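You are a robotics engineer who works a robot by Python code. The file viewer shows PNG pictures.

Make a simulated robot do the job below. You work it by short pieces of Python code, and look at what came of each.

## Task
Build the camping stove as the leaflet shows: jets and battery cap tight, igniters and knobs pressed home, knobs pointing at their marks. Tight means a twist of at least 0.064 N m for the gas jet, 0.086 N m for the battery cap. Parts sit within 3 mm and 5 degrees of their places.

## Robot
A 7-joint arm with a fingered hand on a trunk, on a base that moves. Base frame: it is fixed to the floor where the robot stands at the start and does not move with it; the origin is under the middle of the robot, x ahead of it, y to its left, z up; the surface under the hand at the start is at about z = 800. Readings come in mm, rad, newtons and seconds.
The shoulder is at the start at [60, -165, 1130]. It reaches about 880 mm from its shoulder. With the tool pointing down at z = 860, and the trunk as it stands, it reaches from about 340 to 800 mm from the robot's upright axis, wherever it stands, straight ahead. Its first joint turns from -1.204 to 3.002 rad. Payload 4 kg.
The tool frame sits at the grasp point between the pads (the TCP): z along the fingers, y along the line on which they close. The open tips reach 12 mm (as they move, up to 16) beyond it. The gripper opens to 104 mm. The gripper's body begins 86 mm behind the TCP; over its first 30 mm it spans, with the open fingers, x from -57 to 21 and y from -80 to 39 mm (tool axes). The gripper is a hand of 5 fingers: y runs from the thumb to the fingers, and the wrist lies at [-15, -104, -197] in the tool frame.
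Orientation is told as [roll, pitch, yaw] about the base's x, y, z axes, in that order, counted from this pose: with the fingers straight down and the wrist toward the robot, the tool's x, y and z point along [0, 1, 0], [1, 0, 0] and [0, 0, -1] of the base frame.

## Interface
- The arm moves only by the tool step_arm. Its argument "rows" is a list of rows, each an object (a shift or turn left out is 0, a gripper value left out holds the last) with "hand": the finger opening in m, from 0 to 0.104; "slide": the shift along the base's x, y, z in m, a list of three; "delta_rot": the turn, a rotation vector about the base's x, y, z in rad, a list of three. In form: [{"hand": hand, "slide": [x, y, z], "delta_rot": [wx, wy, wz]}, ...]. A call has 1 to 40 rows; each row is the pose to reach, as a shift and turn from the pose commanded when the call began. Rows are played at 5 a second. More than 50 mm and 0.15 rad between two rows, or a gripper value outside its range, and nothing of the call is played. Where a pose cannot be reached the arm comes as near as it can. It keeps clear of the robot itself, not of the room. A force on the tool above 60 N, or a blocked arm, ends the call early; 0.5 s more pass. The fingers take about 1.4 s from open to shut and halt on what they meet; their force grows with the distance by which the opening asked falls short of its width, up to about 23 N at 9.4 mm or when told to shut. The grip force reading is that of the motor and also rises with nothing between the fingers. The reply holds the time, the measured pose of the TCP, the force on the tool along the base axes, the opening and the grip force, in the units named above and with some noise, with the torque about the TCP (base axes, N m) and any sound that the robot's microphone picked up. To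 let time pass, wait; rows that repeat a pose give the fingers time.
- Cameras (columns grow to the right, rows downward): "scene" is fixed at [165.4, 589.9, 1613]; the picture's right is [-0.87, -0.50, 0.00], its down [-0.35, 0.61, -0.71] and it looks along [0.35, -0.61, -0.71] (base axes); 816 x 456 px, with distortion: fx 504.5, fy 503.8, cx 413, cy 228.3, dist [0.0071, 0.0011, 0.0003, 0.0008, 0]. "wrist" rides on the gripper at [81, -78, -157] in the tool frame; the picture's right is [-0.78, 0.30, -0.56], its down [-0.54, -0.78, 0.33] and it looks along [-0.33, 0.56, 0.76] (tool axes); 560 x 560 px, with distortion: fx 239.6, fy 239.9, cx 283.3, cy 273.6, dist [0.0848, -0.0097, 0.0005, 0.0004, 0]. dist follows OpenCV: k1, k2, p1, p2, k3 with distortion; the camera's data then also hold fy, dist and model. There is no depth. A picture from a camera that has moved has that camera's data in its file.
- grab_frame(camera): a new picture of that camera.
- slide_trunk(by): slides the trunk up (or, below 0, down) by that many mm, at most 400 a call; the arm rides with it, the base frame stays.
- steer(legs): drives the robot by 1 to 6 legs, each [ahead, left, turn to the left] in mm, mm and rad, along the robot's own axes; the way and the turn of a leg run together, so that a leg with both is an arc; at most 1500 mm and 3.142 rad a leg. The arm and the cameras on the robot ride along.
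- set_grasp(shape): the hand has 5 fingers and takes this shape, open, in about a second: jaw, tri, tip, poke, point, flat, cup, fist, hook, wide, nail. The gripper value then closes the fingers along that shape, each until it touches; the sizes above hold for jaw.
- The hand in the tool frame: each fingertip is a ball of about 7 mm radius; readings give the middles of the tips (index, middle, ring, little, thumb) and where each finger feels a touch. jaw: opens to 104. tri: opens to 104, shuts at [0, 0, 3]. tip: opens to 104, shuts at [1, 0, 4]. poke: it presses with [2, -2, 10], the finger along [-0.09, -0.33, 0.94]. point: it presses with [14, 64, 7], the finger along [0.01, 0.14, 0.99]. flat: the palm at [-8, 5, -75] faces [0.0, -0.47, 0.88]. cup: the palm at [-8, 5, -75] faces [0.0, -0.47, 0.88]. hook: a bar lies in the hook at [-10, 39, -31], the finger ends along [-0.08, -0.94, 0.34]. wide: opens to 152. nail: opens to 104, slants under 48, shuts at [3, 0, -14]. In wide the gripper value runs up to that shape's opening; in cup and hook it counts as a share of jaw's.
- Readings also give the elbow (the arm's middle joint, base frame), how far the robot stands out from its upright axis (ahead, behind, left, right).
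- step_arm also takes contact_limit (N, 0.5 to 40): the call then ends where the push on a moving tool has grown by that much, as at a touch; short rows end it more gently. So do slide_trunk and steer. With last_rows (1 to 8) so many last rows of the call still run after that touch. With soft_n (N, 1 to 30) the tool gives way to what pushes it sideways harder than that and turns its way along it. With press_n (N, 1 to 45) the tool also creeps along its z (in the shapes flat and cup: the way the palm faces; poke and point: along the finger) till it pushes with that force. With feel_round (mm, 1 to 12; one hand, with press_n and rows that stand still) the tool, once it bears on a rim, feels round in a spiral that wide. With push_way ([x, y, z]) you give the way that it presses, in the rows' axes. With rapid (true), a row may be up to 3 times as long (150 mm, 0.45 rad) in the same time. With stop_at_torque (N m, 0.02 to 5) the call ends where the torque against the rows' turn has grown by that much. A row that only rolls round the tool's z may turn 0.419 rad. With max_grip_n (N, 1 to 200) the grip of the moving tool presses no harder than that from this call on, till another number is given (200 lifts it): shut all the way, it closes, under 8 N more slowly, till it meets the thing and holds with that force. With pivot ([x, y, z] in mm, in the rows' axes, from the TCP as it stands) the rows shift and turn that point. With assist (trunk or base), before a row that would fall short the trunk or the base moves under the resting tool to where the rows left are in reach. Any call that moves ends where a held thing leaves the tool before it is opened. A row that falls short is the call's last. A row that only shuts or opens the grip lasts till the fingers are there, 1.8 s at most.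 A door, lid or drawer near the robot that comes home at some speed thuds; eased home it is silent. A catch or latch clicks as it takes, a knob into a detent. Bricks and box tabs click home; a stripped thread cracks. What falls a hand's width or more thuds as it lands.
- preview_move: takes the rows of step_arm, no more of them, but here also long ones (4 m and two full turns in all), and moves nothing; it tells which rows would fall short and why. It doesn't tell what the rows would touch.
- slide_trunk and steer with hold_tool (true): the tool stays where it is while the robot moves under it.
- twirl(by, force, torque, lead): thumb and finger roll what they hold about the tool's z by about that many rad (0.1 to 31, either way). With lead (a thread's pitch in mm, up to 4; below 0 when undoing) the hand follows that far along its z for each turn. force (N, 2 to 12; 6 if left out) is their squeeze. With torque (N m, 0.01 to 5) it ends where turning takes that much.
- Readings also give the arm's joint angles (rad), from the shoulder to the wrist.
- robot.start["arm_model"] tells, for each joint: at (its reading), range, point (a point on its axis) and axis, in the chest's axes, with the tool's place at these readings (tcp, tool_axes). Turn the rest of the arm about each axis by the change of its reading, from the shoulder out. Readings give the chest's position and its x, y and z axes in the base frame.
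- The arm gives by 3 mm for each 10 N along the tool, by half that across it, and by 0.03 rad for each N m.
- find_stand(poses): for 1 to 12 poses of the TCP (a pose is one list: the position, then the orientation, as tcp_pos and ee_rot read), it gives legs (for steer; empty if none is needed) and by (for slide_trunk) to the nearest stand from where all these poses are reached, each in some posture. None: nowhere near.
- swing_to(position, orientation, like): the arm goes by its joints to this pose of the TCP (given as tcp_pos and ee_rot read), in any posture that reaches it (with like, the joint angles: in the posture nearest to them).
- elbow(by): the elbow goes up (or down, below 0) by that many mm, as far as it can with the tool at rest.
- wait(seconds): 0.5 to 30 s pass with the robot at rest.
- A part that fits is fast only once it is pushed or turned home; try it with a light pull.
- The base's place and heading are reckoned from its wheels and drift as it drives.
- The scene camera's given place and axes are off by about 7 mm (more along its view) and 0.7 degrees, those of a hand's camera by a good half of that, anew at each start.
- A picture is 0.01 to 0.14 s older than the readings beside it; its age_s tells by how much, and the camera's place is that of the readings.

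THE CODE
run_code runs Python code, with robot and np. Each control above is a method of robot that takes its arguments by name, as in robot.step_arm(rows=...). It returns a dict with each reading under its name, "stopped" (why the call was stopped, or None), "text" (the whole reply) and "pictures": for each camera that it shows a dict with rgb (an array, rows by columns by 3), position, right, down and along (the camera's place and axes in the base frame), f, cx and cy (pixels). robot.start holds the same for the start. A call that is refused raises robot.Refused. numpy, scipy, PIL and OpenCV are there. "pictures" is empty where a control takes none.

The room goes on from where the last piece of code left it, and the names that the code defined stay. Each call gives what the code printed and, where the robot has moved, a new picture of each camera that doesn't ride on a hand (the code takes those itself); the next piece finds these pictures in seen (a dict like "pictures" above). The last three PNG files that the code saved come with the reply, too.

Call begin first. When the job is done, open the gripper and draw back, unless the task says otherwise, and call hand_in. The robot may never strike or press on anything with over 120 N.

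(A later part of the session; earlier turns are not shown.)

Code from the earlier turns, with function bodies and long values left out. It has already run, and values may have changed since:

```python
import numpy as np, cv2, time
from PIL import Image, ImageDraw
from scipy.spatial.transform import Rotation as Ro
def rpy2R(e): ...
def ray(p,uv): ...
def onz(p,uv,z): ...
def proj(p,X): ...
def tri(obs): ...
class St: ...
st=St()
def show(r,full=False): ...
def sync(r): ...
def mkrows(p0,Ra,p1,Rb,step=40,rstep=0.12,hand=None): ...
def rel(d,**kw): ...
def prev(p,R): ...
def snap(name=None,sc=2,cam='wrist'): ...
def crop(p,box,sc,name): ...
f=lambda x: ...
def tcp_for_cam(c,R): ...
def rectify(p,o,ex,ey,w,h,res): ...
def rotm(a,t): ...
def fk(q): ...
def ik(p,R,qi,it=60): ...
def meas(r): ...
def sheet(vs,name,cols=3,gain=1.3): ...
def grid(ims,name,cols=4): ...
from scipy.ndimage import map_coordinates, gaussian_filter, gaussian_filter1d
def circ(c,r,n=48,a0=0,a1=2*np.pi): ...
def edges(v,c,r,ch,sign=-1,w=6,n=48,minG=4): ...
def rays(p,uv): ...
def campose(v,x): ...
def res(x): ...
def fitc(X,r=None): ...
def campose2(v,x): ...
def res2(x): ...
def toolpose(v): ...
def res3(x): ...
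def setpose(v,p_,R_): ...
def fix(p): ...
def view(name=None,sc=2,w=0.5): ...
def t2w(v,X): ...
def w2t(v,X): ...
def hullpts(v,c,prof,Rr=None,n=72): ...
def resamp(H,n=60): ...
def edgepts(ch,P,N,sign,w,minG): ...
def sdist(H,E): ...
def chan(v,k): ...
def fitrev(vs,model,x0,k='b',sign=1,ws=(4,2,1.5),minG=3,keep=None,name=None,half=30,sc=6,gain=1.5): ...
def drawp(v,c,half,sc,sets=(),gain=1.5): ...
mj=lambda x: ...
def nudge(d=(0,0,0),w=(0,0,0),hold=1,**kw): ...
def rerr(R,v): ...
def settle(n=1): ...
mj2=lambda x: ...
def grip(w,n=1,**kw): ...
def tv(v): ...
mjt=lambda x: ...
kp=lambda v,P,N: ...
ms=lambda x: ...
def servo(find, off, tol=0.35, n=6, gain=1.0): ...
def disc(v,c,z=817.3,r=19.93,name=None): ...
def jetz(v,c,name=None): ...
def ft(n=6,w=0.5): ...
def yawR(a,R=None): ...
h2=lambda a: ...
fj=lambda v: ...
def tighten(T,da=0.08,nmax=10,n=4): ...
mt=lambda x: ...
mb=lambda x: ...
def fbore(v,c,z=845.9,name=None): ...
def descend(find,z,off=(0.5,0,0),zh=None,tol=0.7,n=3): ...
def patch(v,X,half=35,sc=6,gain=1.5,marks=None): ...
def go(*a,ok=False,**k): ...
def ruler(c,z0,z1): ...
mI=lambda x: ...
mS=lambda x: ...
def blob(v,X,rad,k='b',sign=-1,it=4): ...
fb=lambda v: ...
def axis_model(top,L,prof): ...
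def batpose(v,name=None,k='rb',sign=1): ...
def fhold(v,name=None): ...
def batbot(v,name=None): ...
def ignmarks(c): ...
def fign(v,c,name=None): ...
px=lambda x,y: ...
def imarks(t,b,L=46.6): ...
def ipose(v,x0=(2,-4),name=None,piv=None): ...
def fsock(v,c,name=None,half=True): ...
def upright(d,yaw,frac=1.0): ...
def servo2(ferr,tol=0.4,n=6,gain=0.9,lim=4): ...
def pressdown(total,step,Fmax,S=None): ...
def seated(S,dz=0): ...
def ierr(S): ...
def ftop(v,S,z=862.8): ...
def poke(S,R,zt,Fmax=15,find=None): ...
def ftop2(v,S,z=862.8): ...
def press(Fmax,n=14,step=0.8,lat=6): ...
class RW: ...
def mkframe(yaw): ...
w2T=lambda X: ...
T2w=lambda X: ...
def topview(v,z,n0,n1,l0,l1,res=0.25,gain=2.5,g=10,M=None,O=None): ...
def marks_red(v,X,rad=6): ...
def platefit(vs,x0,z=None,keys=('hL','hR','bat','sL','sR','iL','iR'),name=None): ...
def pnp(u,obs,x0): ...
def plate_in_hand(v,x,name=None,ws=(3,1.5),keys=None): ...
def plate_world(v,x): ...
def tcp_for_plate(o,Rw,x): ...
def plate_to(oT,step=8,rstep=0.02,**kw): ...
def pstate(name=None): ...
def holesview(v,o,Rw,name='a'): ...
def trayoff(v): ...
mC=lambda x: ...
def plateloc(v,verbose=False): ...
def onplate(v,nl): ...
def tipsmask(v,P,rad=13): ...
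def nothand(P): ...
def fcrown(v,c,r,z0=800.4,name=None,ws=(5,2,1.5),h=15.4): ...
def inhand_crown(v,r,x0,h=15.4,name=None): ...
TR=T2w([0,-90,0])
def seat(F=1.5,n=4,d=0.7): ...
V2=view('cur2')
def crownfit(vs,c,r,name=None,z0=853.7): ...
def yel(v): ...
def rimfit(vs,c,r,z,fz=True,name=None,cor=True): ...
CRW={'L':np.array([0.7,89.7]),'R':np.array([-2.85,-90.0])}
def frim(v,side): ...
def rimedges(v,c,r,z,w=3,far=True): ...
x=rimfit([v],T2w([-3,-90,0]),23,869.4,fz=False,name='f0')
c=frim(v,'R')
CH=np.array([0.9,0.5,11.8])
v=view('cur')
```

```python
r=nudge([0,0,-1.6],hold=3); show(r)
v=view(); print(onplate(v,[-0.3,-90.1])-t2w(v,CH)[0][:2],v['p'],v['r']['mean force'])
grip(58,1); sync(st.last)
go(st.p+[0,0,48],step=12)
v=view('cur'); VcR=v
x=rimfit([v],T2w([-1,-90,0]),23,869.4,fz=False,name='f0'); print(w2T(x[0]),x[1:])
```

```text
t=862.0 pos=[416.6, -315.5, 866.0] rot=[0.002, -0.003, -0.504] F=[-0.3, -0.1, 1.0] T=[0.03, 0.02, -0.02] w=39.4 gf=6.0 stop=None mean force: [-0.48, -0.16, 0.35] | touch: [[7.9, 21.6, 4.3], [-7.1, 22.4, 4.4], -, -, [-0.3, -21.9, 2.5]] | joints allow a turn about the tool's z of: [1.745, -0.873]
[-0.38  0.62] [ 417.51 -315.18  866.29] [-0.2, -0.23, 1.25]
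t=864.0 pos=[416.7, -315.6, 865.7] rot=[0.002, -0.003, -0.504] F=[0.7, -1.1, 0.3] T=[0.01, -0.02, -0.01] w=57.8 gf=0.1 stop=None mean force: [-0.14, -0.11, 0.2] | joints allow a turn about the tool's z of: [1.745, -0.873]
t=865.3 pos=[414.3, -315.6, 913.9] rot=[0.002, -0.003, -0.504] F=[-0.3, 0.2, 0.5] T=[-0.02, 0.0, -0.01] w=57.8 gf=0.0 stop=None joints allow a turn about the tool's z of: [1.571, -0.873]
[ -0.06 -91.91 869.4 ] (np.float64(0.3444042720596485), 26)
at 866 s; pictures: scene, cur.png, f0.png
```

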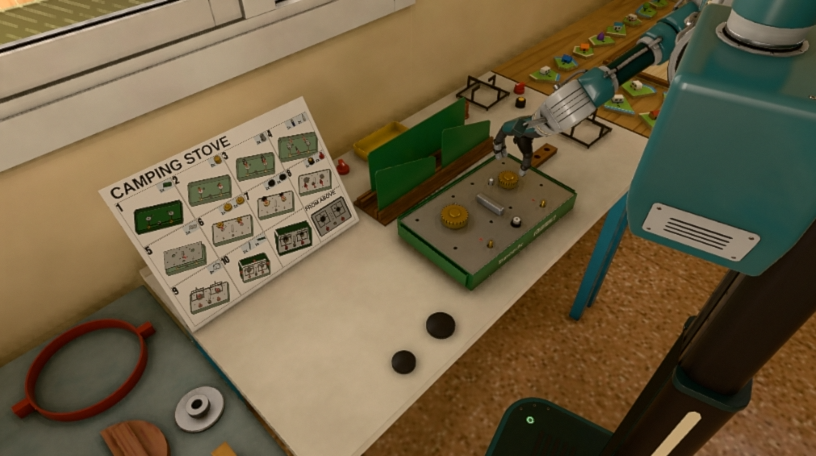

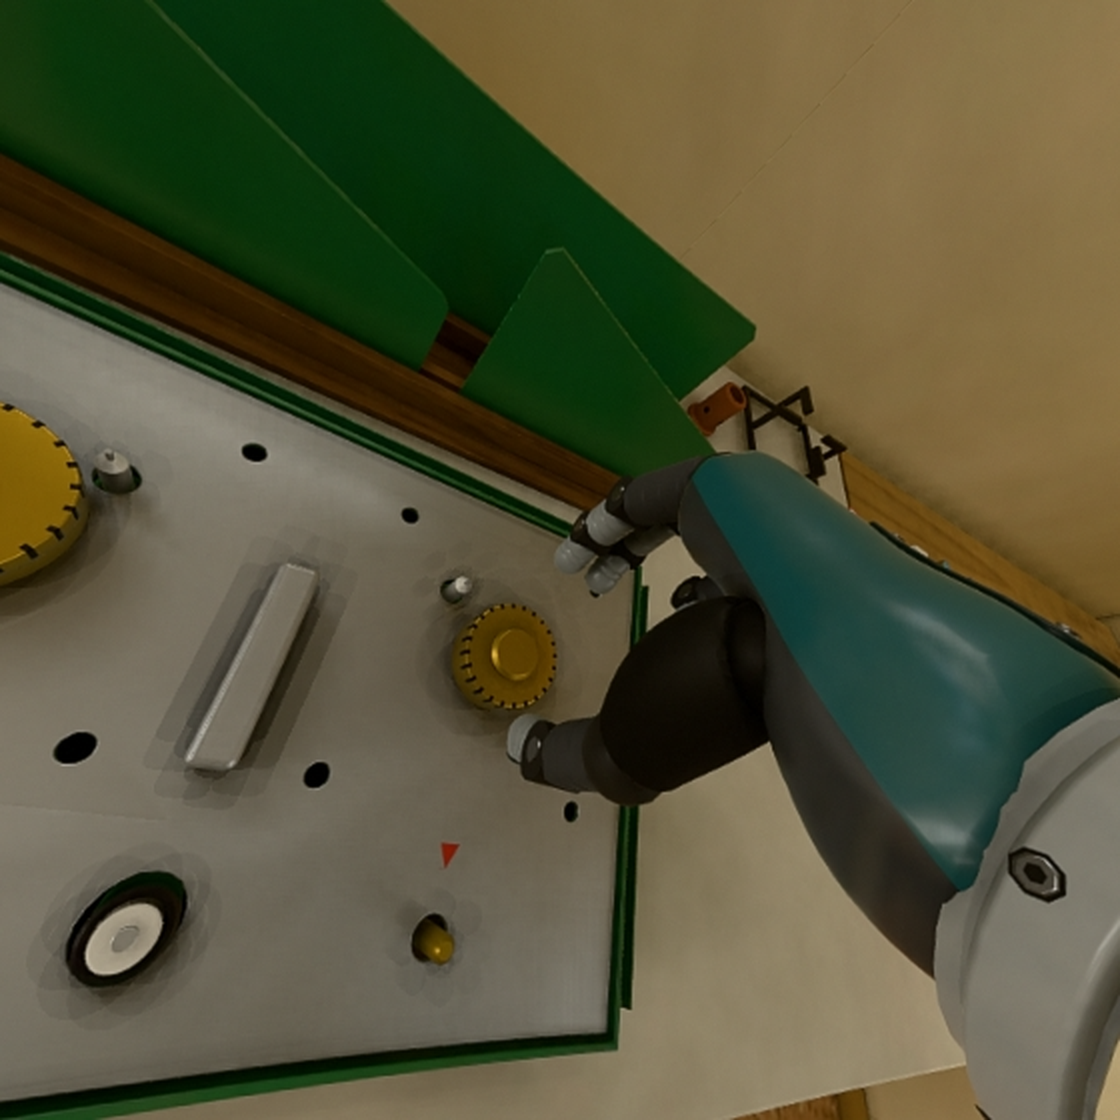

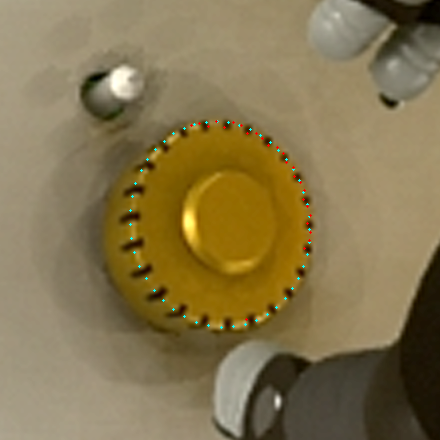

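```python
go(T2w([-5,-110,925]),rpy2R([0,0,0.4]),step=25,rstep=0.12)
V3=view()
x=rimfit([V3],T2w([-1,-91,0]),23,869.4,fz=False,name='f0'); print(w2T(x[0]),x[1:])
x=rimfit([V3,VcR],T2w([-1,-91,0]),23,869.4,fz=True); print(w2T(x[0]),x[1:])
KB=np.array([386.2,85.0,800.4]); KS=np.array([407.8,187.6,800.4])
print(prev(np.r_[KB[:2],814],rpy2R([0,0,0.8]))['text'])
go(T2w([0,100,930]),rpy2R([0,0,0.6]),step=35,rstep=0.12,hand=72)
go(np.r_[KB[:2],930],rpy2R([0,0,0.8]),step=35,rstep=0.12)
go(np.r_[KB[:2],860],step=25)
VB=view('cur')
Image.fromarray(patch(VB,KB+[0,0,5],half=50,sc=8,gain=2.5)).save('p.png')
```

```text
t=868.1 pos=[407.6, -330.2, 925.5] rot=[-0.002, 0.0, 0.396] F=[0.9, 0.1, 0.0] T=[-0.03, -0.01, -0.01] w=57.8 gf=0.1 stop=None joints allow a turn about the tool's z of: [2.443, 0.0]
[ -0.86 -91.93 869.4 ] (np.float64(0.30346990269870844), 35)
[  0.14 -92.06 868.24] (np.float64(0.29286044728854677), 59)
every row is in reach
fingertips at the last pose, as now bent (base frame): [[405.0, 118.0, 811.0], [417.0, 105.0, 811.0], [399.0, 63.0, 870.0], [406.0, 55.0, 877.0], [360.0, 59.0, 812.0]]
every row is in reach
fingertips at the last pose, as now bent (base frame): [[405.0, 118.0, 811.0], [417.0, 105.0, 811.0], [399.0, 63.0, 870.0], [406.0, 55.0, 877.0], [360.0, 59.0, 812.0]]
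t=870.5 pos=[471.3, -132.9, 928.7] rot=[0.003, -0.001, 0.6] F=[0.6, 0.7, 0.6] T=[-0.04, 0.0, 0.02] w=72.3 gf=0.2 stop=None joints allow a turn about the tool's z of: [2.094, -3.665]
t=872.9 pos=[388.7, 87.3, 930.1] rot=[0.002, -0.005, 0.797] F=[-0.1, -0.1, -0.2] T=[-0.02, 0.0, -0.01] w=72.3 gf=0.0 stop=None joints allow a turn about the tool's z of: [1.571, -4.189]
t=874.5 pos=[387.2, 86.5, 861.2] rot=[0.002, -0.005, 0.797] F=[0.3, -0.1, -0.1] T=[0.0, 0.0, 0.01] w=72.3 gf=0.0 stop=None joints allow a turn about the tool's z of: [1.571, -4.189]
at 875 s; pictures: scene, f0.png, cur.png, p.png
```

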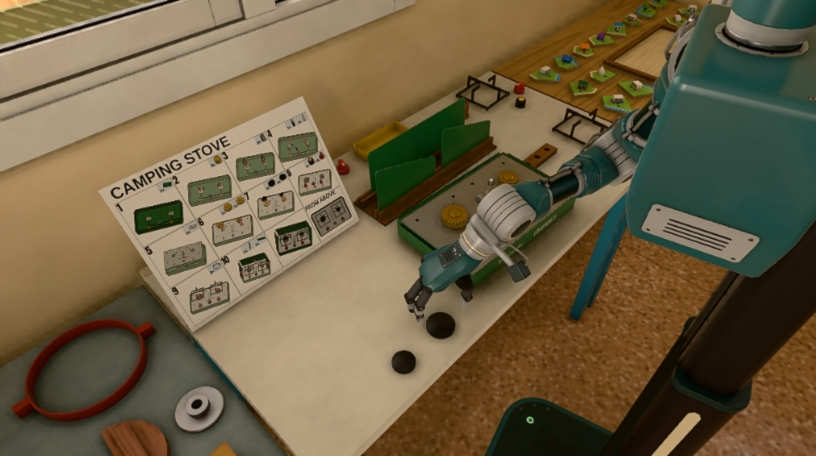

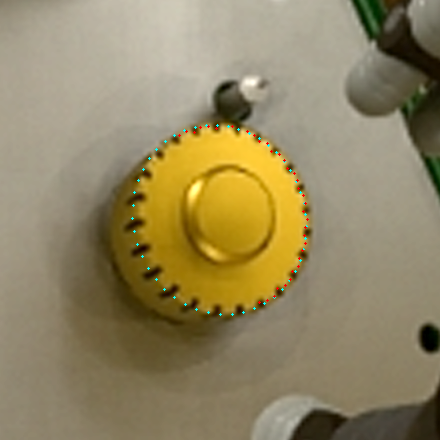

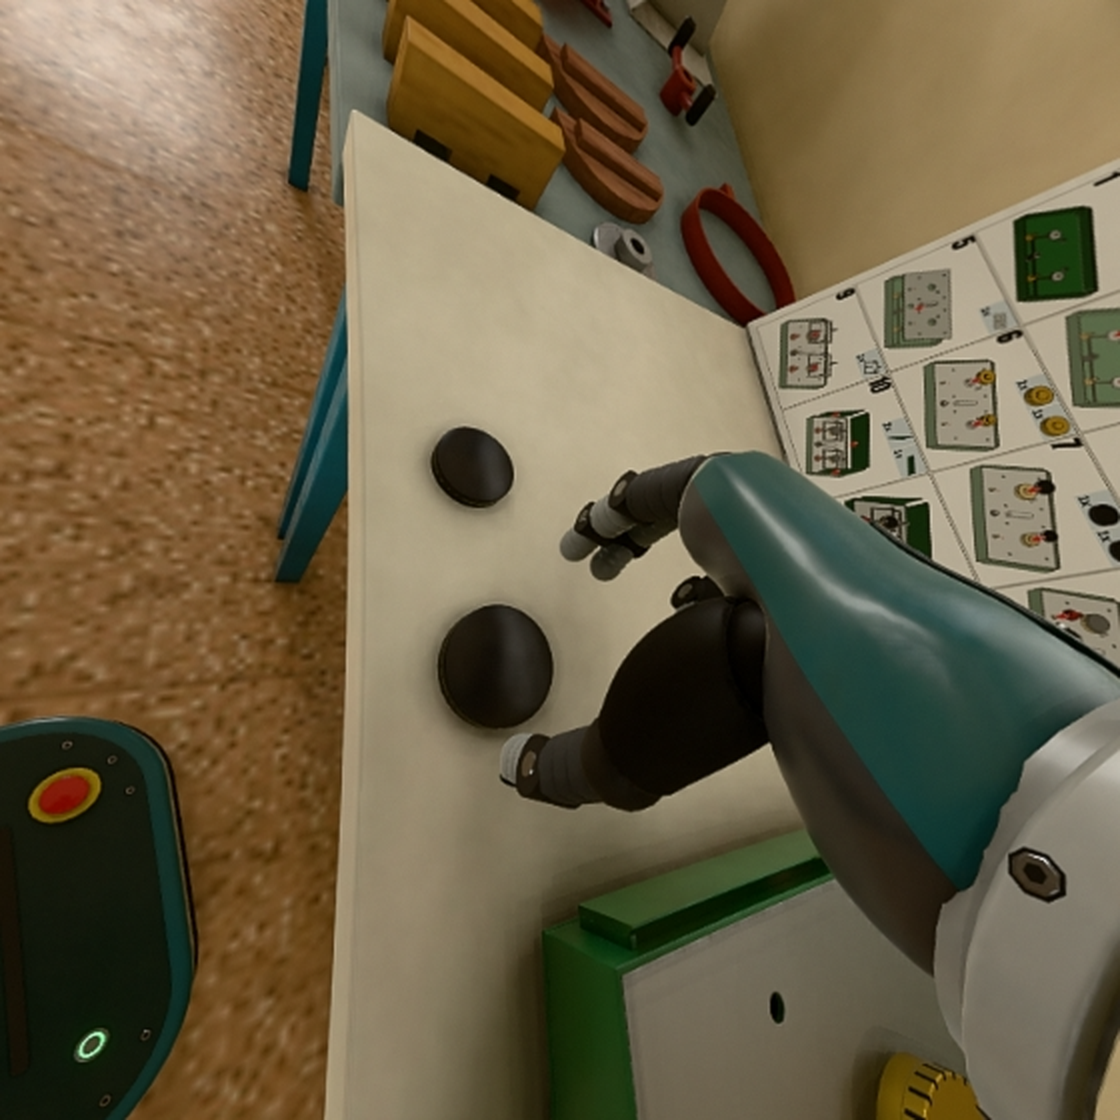

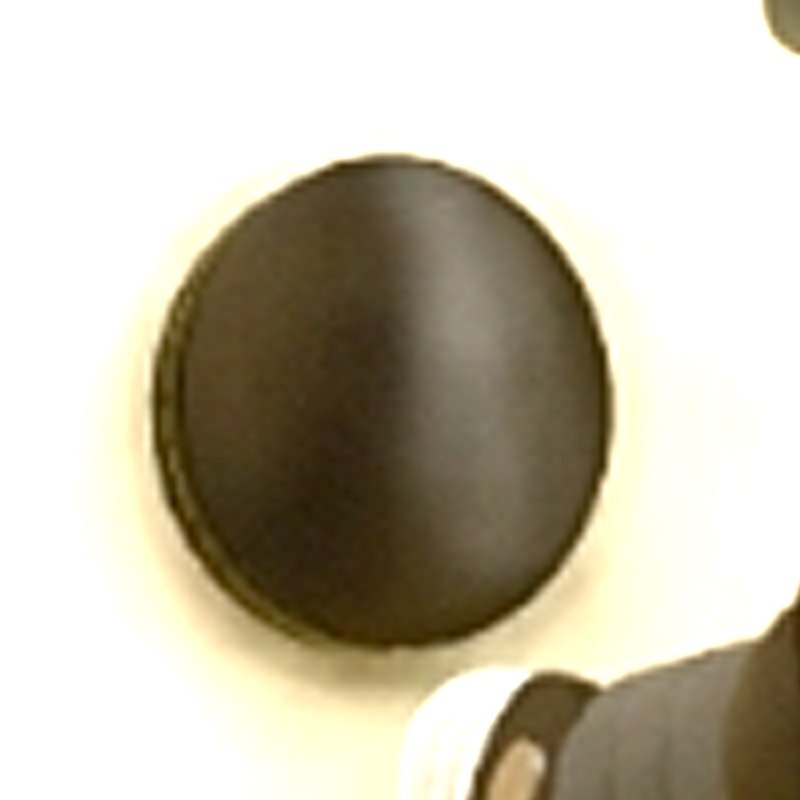

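```python
CRW={'L':np.array([0.7,89.7]),'R':np.array([-0.4,-91.8])}
kp0=lambda v,P,N: tipsmask(v,P)&nothand(P)
x,m,n_=fitrev([V2,VB],lambda x:([x[0],x[1],0],[(x[2],800.4),(x[2],800.4+x[3]),(x[2]*0.5,800.4+x[4])]),[386.2,85,27,9,12],'l',1,ws=(5,2,1.5),keep=kp0,name='f0',half=55,sc=7,gain=2.0); print(x,m,n_)
x2,m,n_=fitrev([V2,VB],lambda x:([x[0],x[1],0],[(x[2],800.4),(x[2],800.4+x[3]),(x[2]*0.5,800.4+x[4])]),[407.8,187.6,21,9,12],'l',1,ws=(5,2,1.5),keep=kp0,name='f1',half=45,sc=8,gain=2.0); print(x2,m,n_)
```

```text
[386.84  85.53  28.35   6.63  12.  ] 0.19742713383168464 120
[408.8  188.14  22.29   7.06  12.  ] 0.20205607516604118 118
at 875 s; pictures: f0.png, f1.png
```

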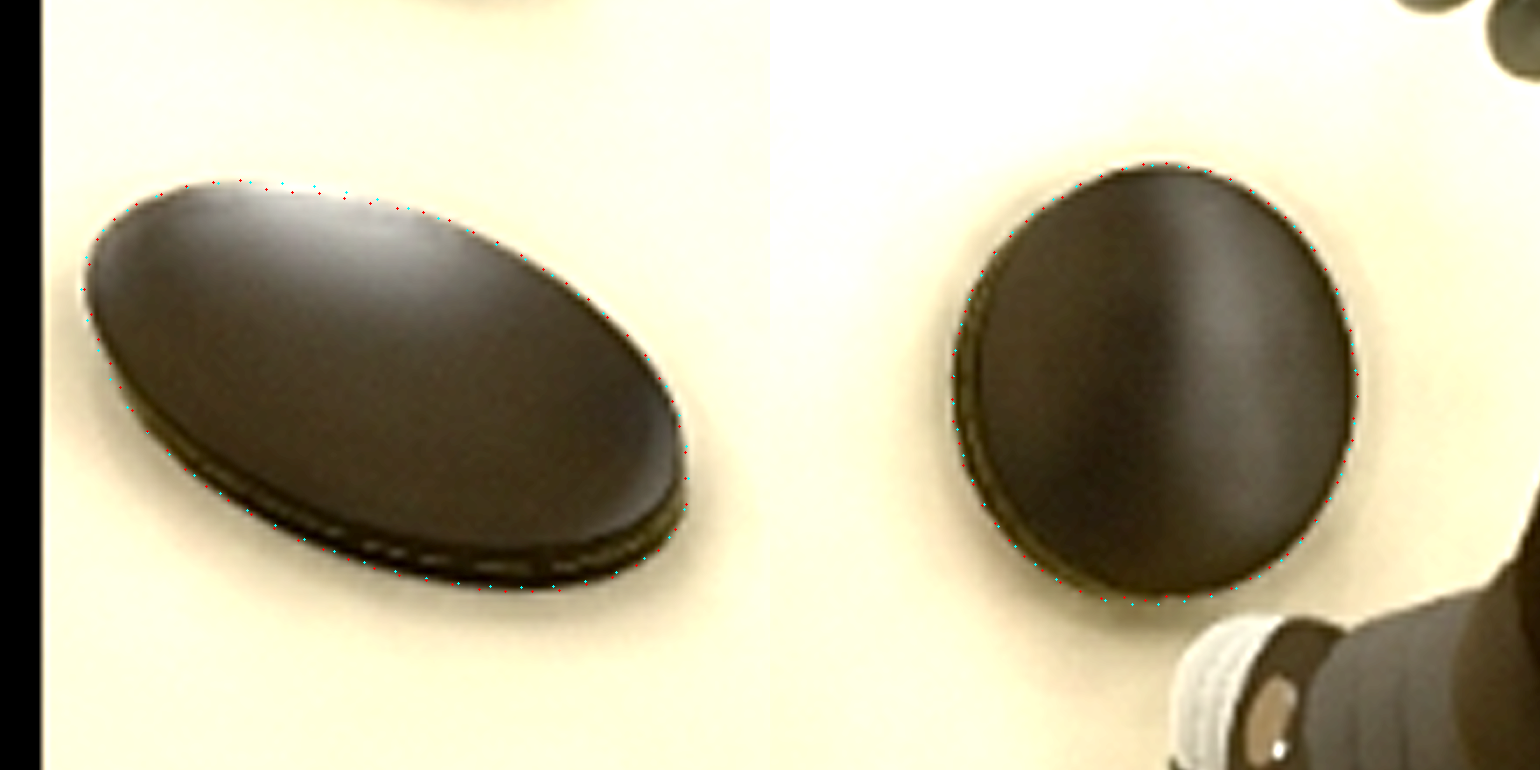

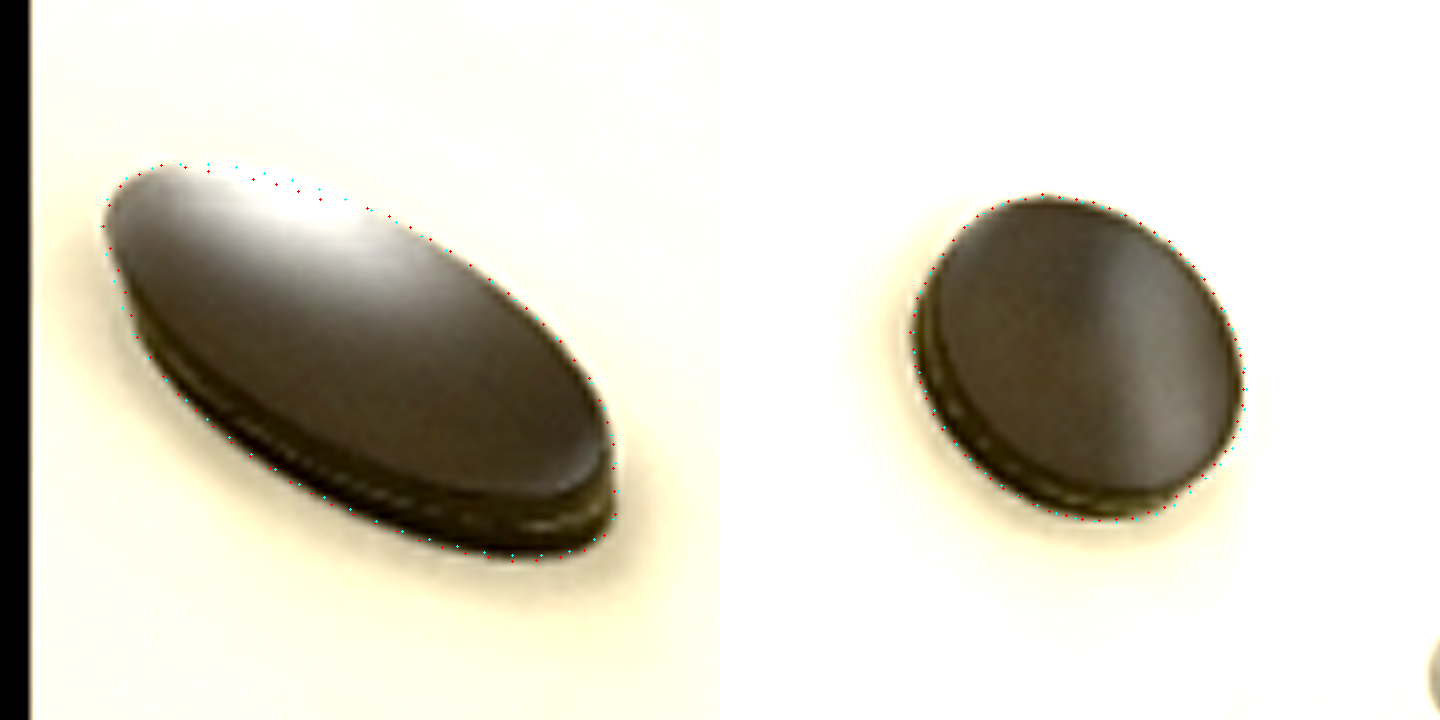

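```python
KB=np.r_[x[:2],800.4]; KS=np.r_[x2[:2],800.4]
kp1=lambda v,P,N: tipsmask(v,P)&nothand(P)&~((P[:,1]>340)&(P[:,0]>262))
def fcap(v,c,r,z0=800.4,name=None,keep=None):
    x,m,n_=fitrev([v],lambda x:([x[0],x[1],0],[(r,z0),(r,z0+6.8)]),c[:2],'l',1,ws=(5,2,1.5),keep=keep or kp1,name=name,half=55,sc=7,gain=2.0)
    return np.r_[x,z0]
def tiltR(yaw,a=0.012):
    # thumb side a little lower
    R=rpy2R([0,0,yaw]); return Ro.from_rotvec(R[:,0]*(-a)).as_matrix()@R
Rk=tiltR(0.8); print(Rk@np.array([0,-35,0]))
go(np.r_[KB[:2],835],Rk,step=12,contact_limit=3)
v=descend(lambda v:fcap(v,KB,28.3),815,off=(0.7,0,14),zh=None)
r=go(st.p-[0,0,7],step=1,contact_limit=1.5)
v=view('cur'); show(v['r']); c=fcap(v,KB,28.3,name='f0'); print(w2t(v,c))
```

```text
[-24.38 -25.11  -0.42]
t=876.5 pos=[386.3, 85.7, 837.6] rot=[0.001, -0.015, 0.8] F=[-0.3, -0.3, -0.1] T=[0.02, 0.0, 0.0] w=72.3 gf=0.0 stop=None joints allow a turn about the tool's z of: [1.571, -4.189]
t=877.7 pos=[386.4, 86.0, 816.3] rot=[0.001, -0.015, 0.8] F=[0.3, -0.5, 0.6] T=[0.01, 0.01, -0.02] w=72.3 gf=0.0 stop=None joints allow a turn about the tool's z of: [1.571, -4.014]
servo 0 [386.77  84.39 800.4 ] err [ 0.14 -3.29] z 816.5 rot [-3.1   0.93  0.85]
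servo 1 [386.94  84.68 800.4 ] err [0.11 0.43] z 817.2 rot [-2.4   0.91  1.09]
t=881.2 pos=[387.3, 84.2, 811.9] rot=[0.001, -0.015, 0.8] F=[0.2, -0.3, 0.5] T=[-0.02, 0.04, 0.0] w=72.5 gf=0.0 stop=stopped in row 7: the force on the tool changed by as much as was asked; the commanded pose now lies on the row's line, as far along as the tool got touch: [-, -, -, -, [4.3, -49.7, 11.0]] | joints allow a turn about the tool's z of: [1.571, -4.189] | stopped in row 7: the force on the tool changed by as much as was asked; the commanded pose now lies on the row's line, as far along as the tool got
t=881.8 pos=[387.3, 84.2, 811.9] rot=[0.001, -0.015, 0.8] F=[0.7, 0.7, 0.7] T=[-0.05, 0.04, 0.02] w=72.3 gf=0.1 stop=None mean force: [0.2, -0.29, 0.78] | touch: [-, -, -, -, [3.6, -49.0, 11.5]]
[ 0.87  0.43 11.29]
at 882 s; pictures: scene, cur.png, f0.png
```

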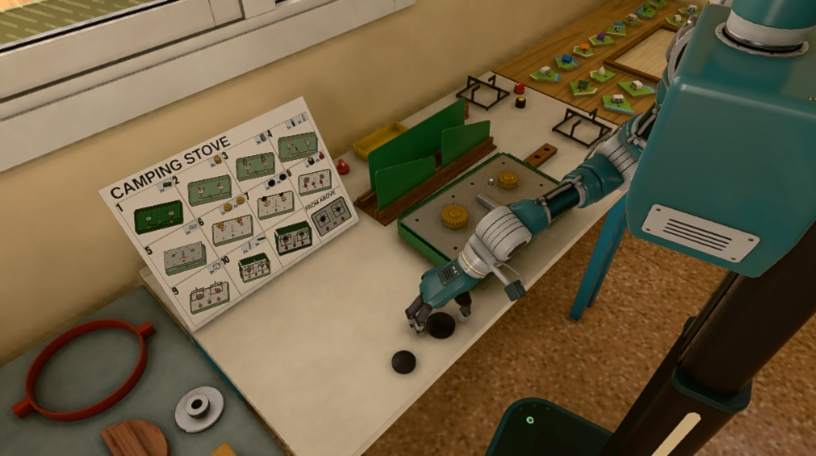

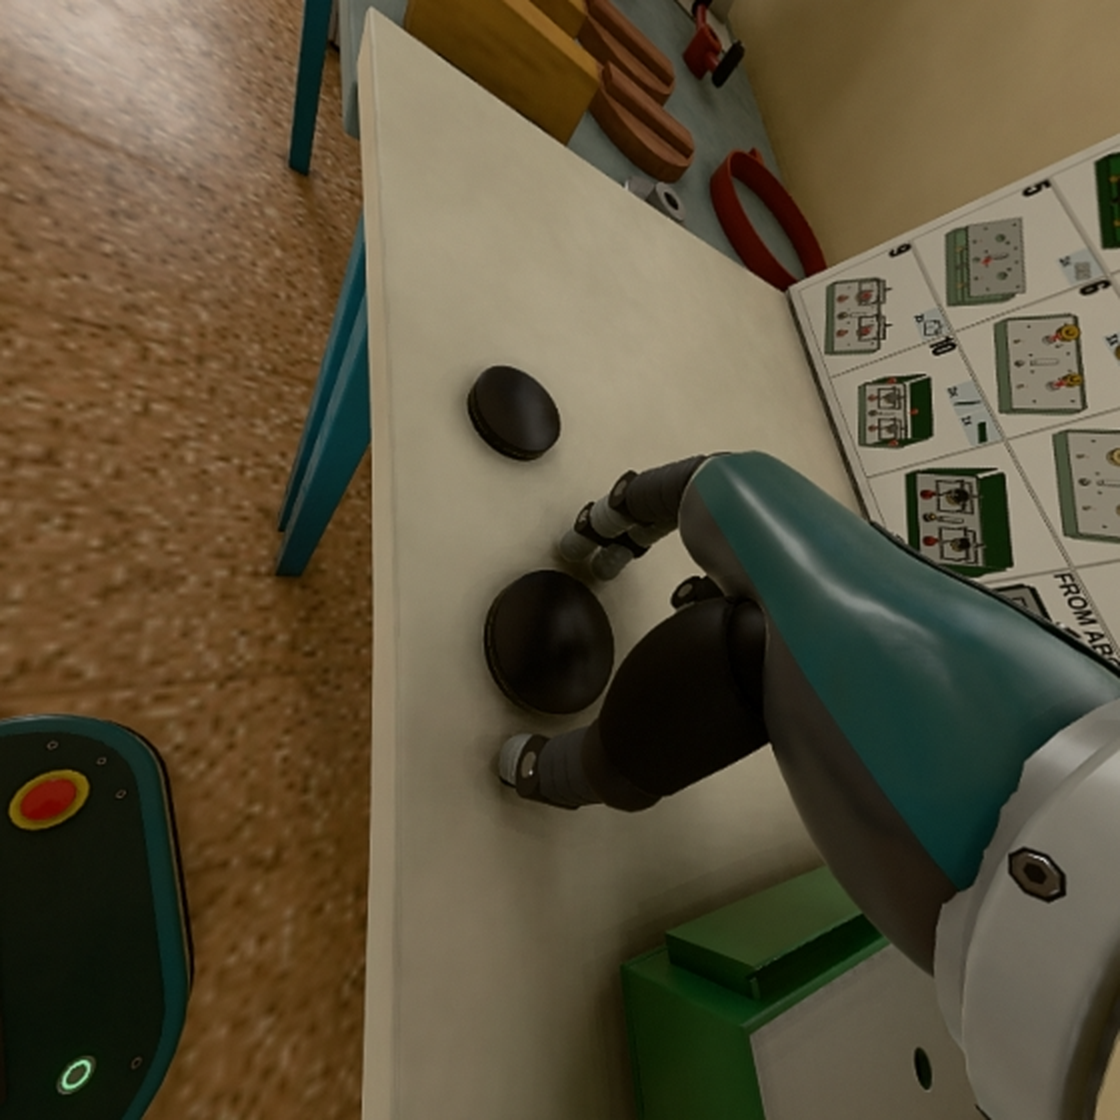

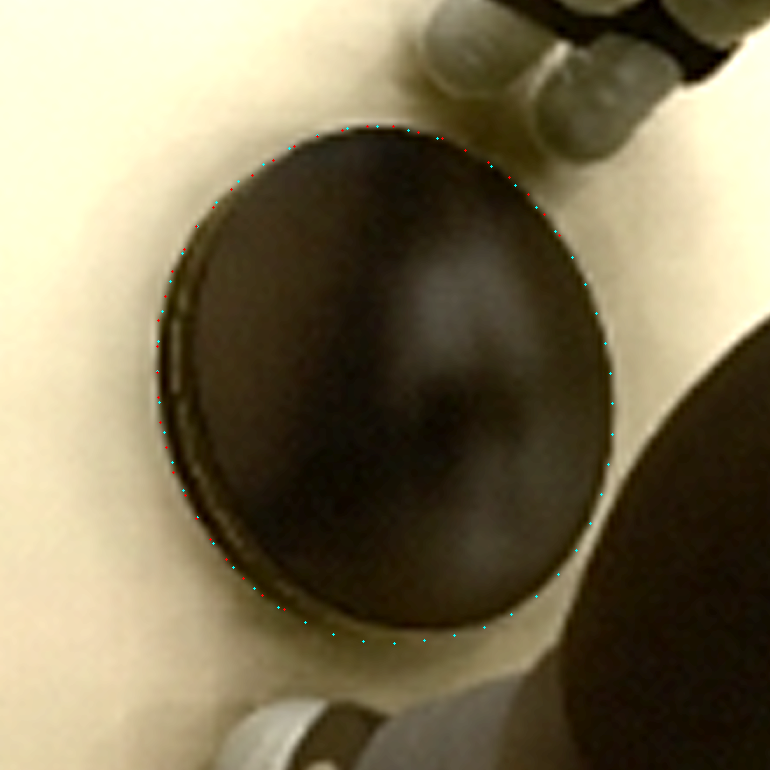

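```python
go(st.p+[0,0,0.3],tiltR(0.8,-0.003),q=True)
r=nudge([0,0,-2],hold=1,contact_limit=1.2)
v=view(); show(v['r']); c=fcap(v,KB,28.3); print(w2t(v,c))
r=grip(62,1,max_grip_n=6)
r=grip(40,2,max_grip_n=6)
v=view('cur'); show(v['r']); c=fcap(v,KB,28.3,name='f0'); CH=w2t(v,c); print(CH); Vg=v
```

```text
t=883.9 pos=[387.8, 84.7, 812.7] rot=[0.0, -0.002, 0.8] F=[-0.2, 0.0, 1.0] T=[0.05, -0.03, 0.0] w=72.5 gf=0.0 stop=stopped in row 2: the force on the tool changed by as much as was asked; the commanded pose now lies on the row's line, as far along as the tool got touch: [-, [-12.6, 42.6, 11.9], -, -, -] | joints allow a turn about the tool's z of: [1.571, -4.014] | stopped in row 2: the force on the tool changed by as much as was asked; the commanded pose now lies on the row's line, as far along as the tool got
t=884.4 pos=[387.8, 84.8, 812.8] rot=[0.002, -0.002, 0.8] F=[0.0, -0.2, 0.4] T=[0.03, 0.03, 0.03] w=72.5 gf=0.1 stop=None mean force: [-0.29, -0.22, 0.58] | touch: [-, [-12.3, 44.8, 12.2], -, -, -]
[ 1.53  0.19 11.91]
t=885.5 pos=[387.8, 84.8, 812.9] rot=[0.002, -0.002, 0.8] F=[1.0, 0.2, -1.0] T=[0.0, 0.0, 0.0] w=61.7 gf=0.1 stop=None mean force: [0.04, 0.15, 0.93] | touch: [-, [-12.9, 37.4, 12.8], -, -, -] | joints allow a turn about the tool's z of: [1.571, -4.014]
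t=886.8 pos=[388.0, 85.0, 812.8] rot=[0.002, -0.002, 0.8] F=[1.0, -0.1, 0.0] T=[-0.02, -0.06, -0.01] w=49.7 gf=6.1 stop=None mean force: [0.07, -0.27, 0.88] | touch: [[8.0, 27.4, 4.6], [-7.3, 26.8, 6.3], -, -, [0.3, -26.5, 3.2]] | joints allow a turn about the tool's z of: [1.571, -4.014]
t=887.3 pos=[387.9, 85.0, 812.8] rot=[0.002, -0.002, 0.8] F=[0.5, -0.1, -0.1] T=[0.02, -0.02, 0.05] w=49.3 gf=6.0 stop=None mean force: [0.06, -0.22, 0.84] | touch: [[8.2, 27.9, 4.2], [-9.1, 27.8, 5.9], -, -, [-0.3, -26.4, 2.7]]
[ 1.64  0.33 11.92]
at 887 s; pictures: scene, cur.png, f0.png
```

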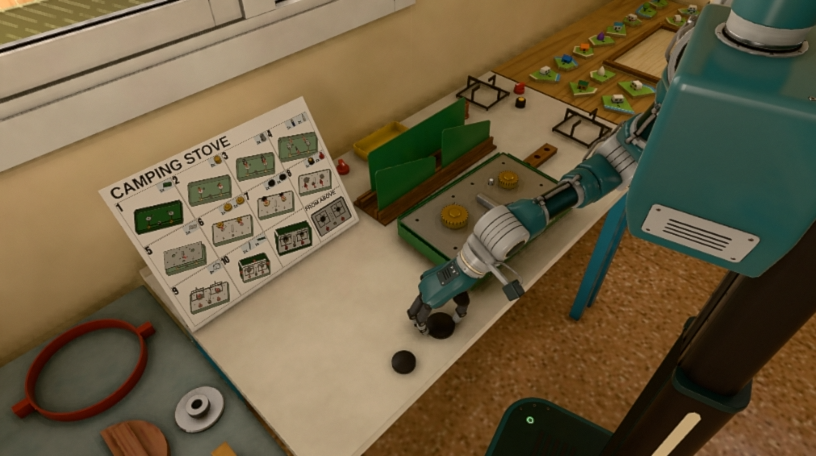

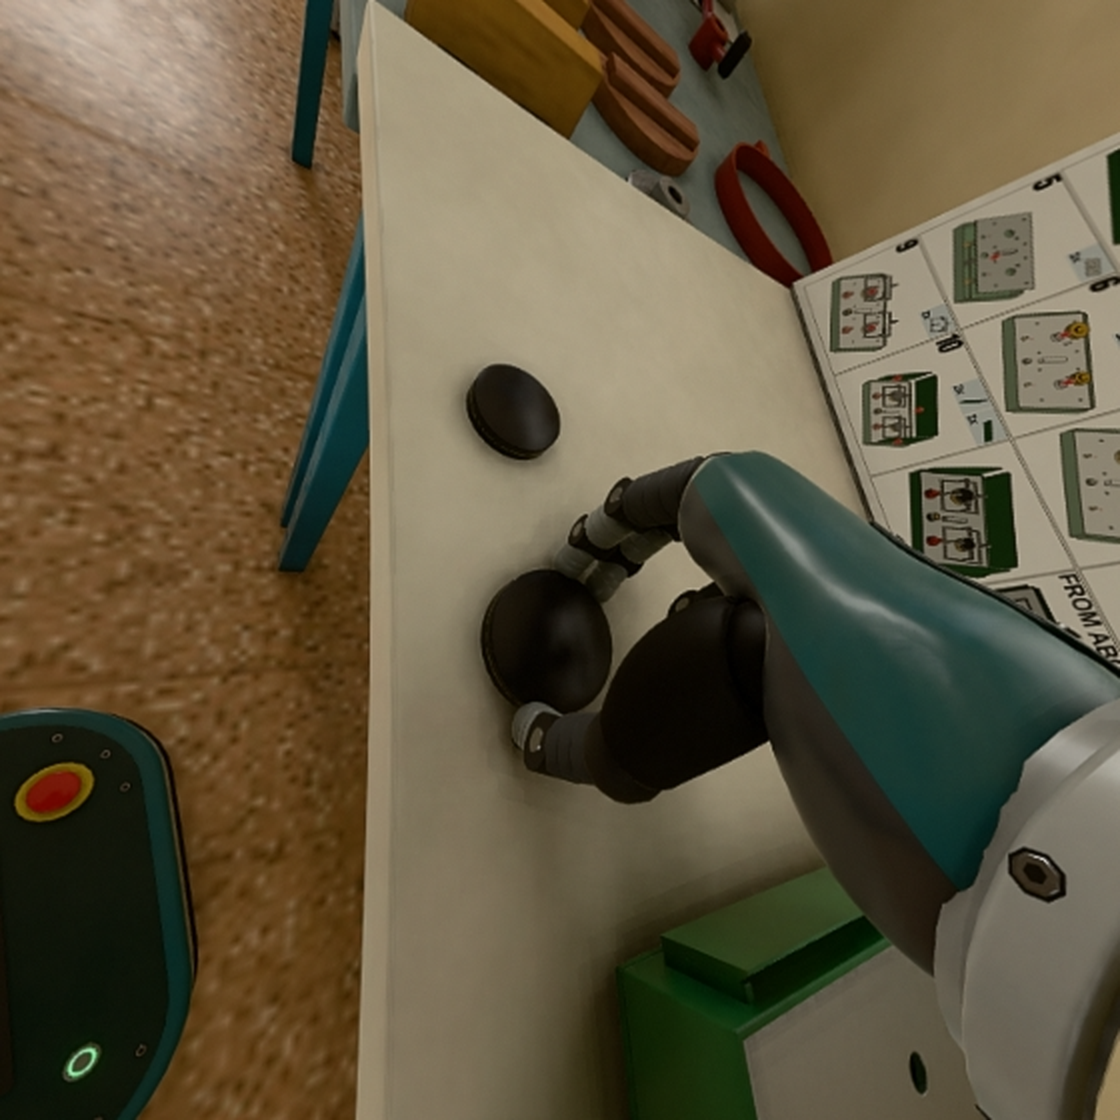

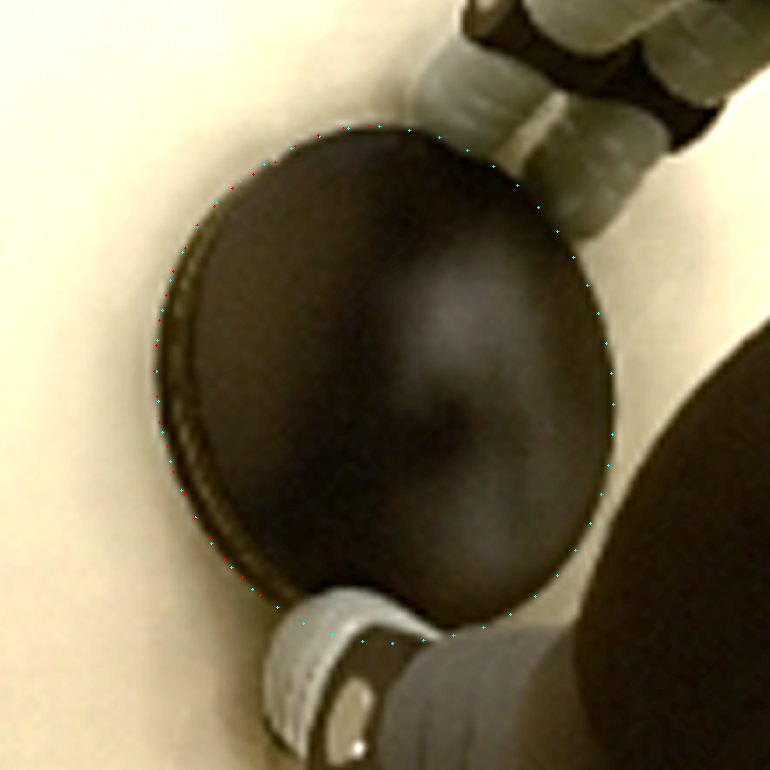

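```python
sync(st.last)
go(st.p+[0,0,16],step=4)
v=view('cur'); show(v['r'])
def inhand_cap(v,r,x0,name=None):
    u=tv(v)
    x,m,n_=fitrev([u],lambda x:([x[0],x[1],0],[(r,x0[2]),(r,x0[2]-6.8)]),x0[:2],'l',1,ws=(4,2,1.5),keep=lambda v_,P,N: kp1(v,P,N),name=name,half=55,sc=7,gain=2.0)
    return np.r_[x,x0[2]],m,n_
print(inhand_cap(v,28.3,CH,'f0'))
```

```text
t=888.5 pos=[387.1, 83.8, 826.8] rot=[0.002, 0.0, 0.8] F=[-0.6, 0.6, 0.0] T=[0.0, 0.05, -0.03] w=49.6 gf=6.3 stop=None touch: [[8.2, 28.1, 4.0], [-7.0, 25.9, 4.0], -, -, [-0.1, -27.1, 3.1]] | joints allow a turn about the tool's z of: [1.571, -4.014]
t=889.0 pos=[387.1, 84.0, 826.9] rot=[0.002, 0.0, 0.8] F=[-0.3, -0.5, -1.2] T=[-0.03, -0.02, 0.01] w=49.6 gf=5.9 stop=None mean force: [0.14, -0.23, -0.6] | touch: [[7.7, 27.1, 4.7], [-7.1, 26.2, 3.9], -, -, [-0.2, -26.8, 4.3]]
(array([ 1.66,  0.15, 11.92]), 0.11453985557517399, 25)
at 889 s; pictures: scene, cur.png, f0.png
```

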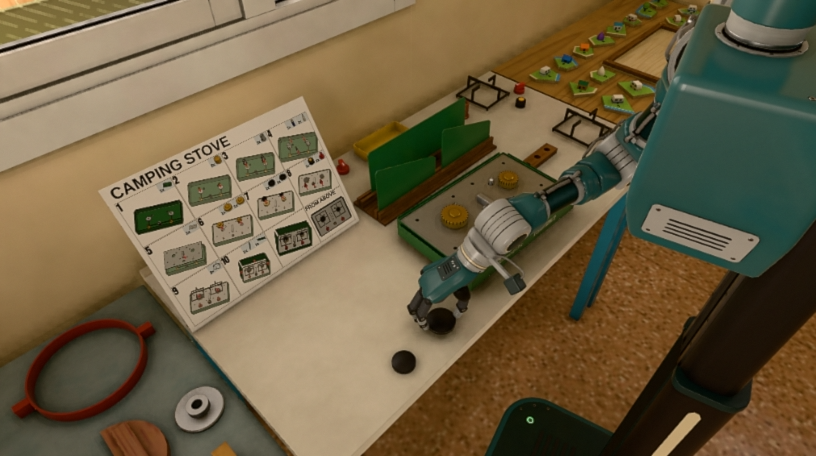

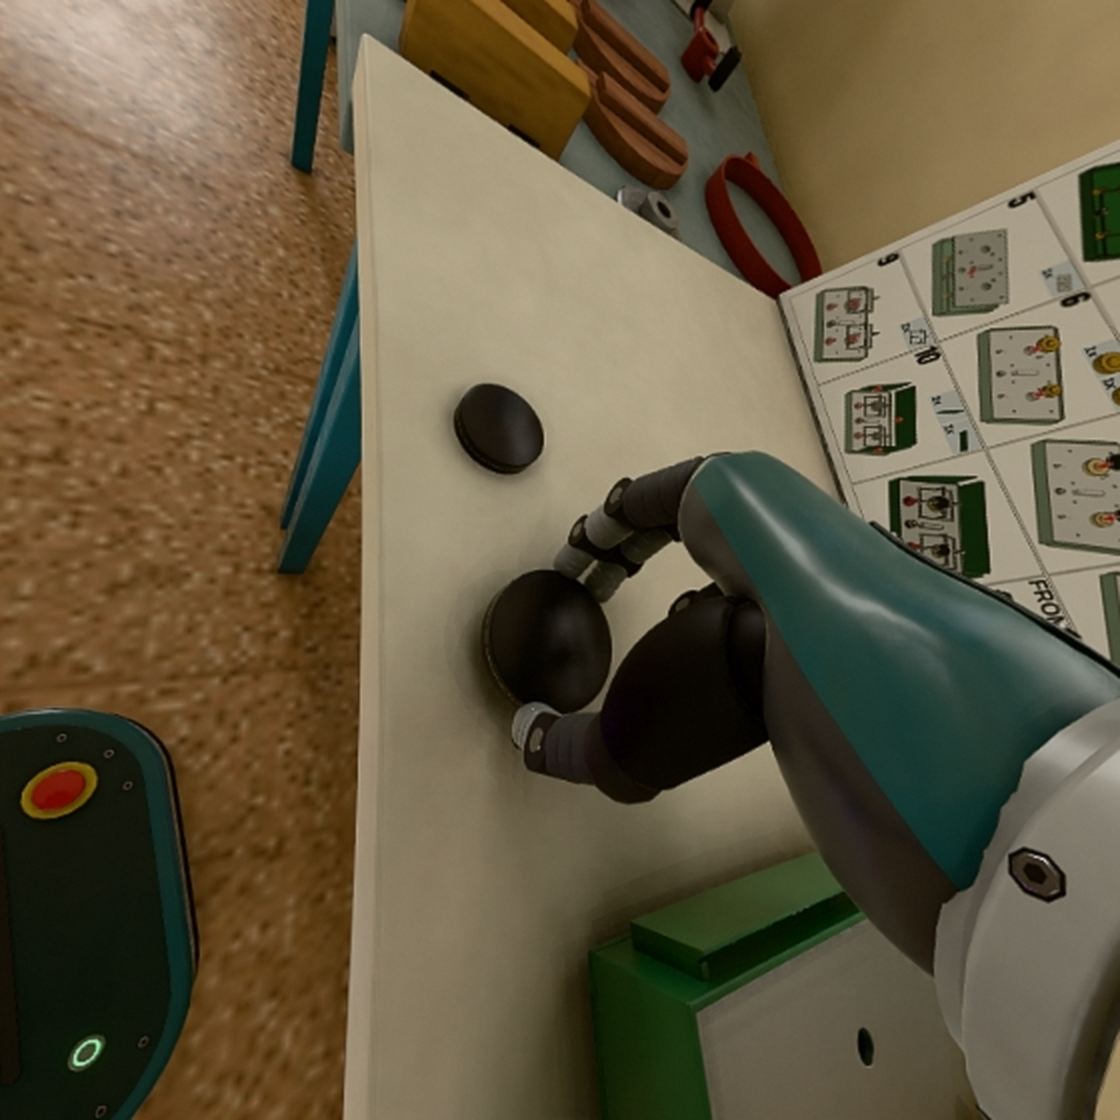

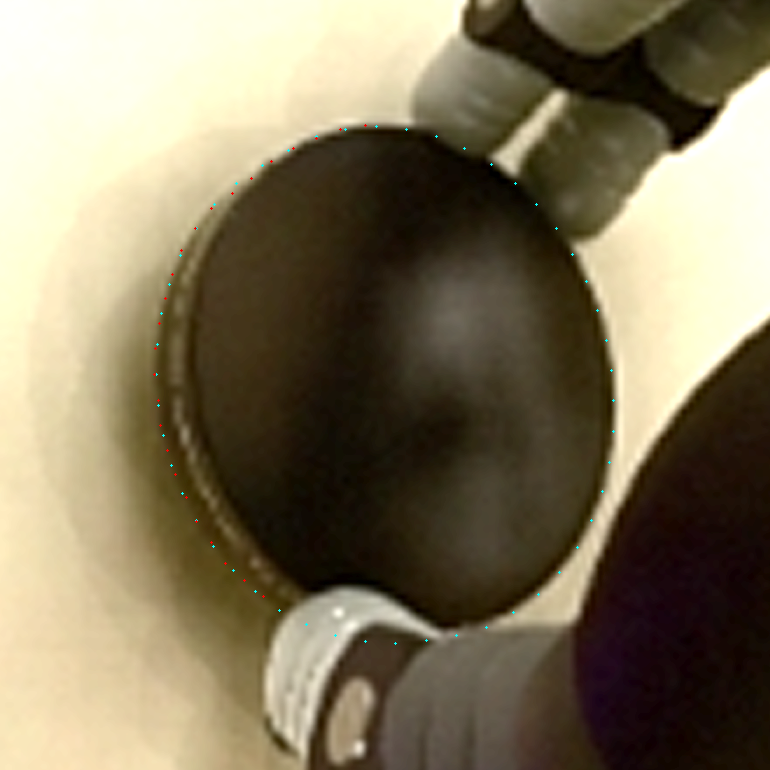

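```python
go(np.r_[st.p[:2],920],step=20)
go(T2w(np.r_[CRW['L'],920]),rpy2R([0,0,0.5]),step=25,rstep=0.1)
go(np.r_[st.p[:2],890],step=10,contact_limit=2.5)
v=view(); c,m,n_=inhand_cap(v,28.3,CH,'f0'); print(c,m,n_)
CH=np.array([1.6,0.2,11.9])
v,e=servo(lambda v:onplate(v,CRW['L']),CH,tol=0.5,n=5)
def lower(dz,step=1.0,cl=1.5):
    r=go(st.p-[0,0,dz],step=step,contact_limit=cl,q=True); print(r['tcp_pos'],r['ft_force'],r['stopped']); return r
r=lower(14)
v=view('cur'); show(v['r']); print('bottom',t2w(v,CH)[0], onplate(v,CRW['L']))
```

```text
t=890.5 pos=[388.6, 82.0, 919.0] rot=[0.002, -0.002, 0.8] F=[0.4, 0.7, -0.3] T=[0.0, -0.03, 0.03] w=49.3 gf=6.3 stop=None touch: [[8.0, 28.0, 3.9], [-8.0, 25.7, 4.1], -, -, [0.2, -26.4, 4.7]] | joints allow a turn about the tool's z of: [1.571, -4.189]
t=893.0 pos=[470.1, -145.1, 919.2] rot=[0.0, 0.002, 0.503] F=[0.2, 0.0, 0.0] T=[0.0, -0.03, 0.01] w=49.3 gf=6.1 stop=None touch: [[8.2, 27.3, 3.8], [-6.9, 26.1, 3.6], -, -, [-0.3, -26.9, 4.0]] | joints allow a turn about the tool's z of: [1.92, -3.84]
t=894.7 pos=[471.4, -144.7, 895.5] rot=[0.0, 0.002, 0.503] F=[-0.7, -0.8, -0.2] T=[-0.01, -0.01, 0.0] w=33.5 gf=6.0 stop=stopped in row 3: the held thing left the tool; the commanded pose is now the measured one joints allow a turn about the tool's z of: [2.094, -3.665] | stopped in row 3: the held thing left the tool; the commanded pose is now the measured one
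[ 3.13 -3.76 11.92] 0.3375811082964333 21
servo 0 [ 471.22 -143.04] err [ 1.06 -0.57] z 895.8 rot [-0.18 -0.83  0.43]
servo 1 [ 472.32 -142.16] err [ 0.42 -0.27] z 896.4 rot [0.1  0.11 0.37]
t=899.2 pos=[473.8, -142.7, 890.2] rot=[0.0, 0.002, 0.503] F=[0.0, -1.6, 0.1] T=[-0.01, 0.0, 0.04] w=40.4 gf=0.0 stop=stopped in row 8: the force on the tool changed by as much as was asked; the commanded pose now lies on the row's line, as far along as the tool got joints allow a turn about the tool's z of: [2.094, -3.665] | stopped in row 8: the force on the tool changed by as much as was asked; the commanded pose now lies on the row's line, as far along as the tool got
[473.8, -142.7, 890.2] [0.0, -1.6, 0.1] stopped in row 8: the force on the tool changed by as much as was asked; the commanded pose now lies on the row's line, as far along as the tool got
t=899.7 pos=[472.4, -144.0, 890.0] rot=[0.0, 0.002, 0.503] F=[-0.6, -0.1, 1.0] T=[-0.01, -0.03, 0.04] w=40.5 gf=0.1 stop=None mean force: [-0.31, -0.07, 0.18] | touch: [-, [-3.2, 25.5, 11.7], -, -, -]
bottom [ 471.93 -141.77  878.5 ] [ 472.46 -142.7 ]
at 900 s; pictures: scene, f0.png, cur.png
```

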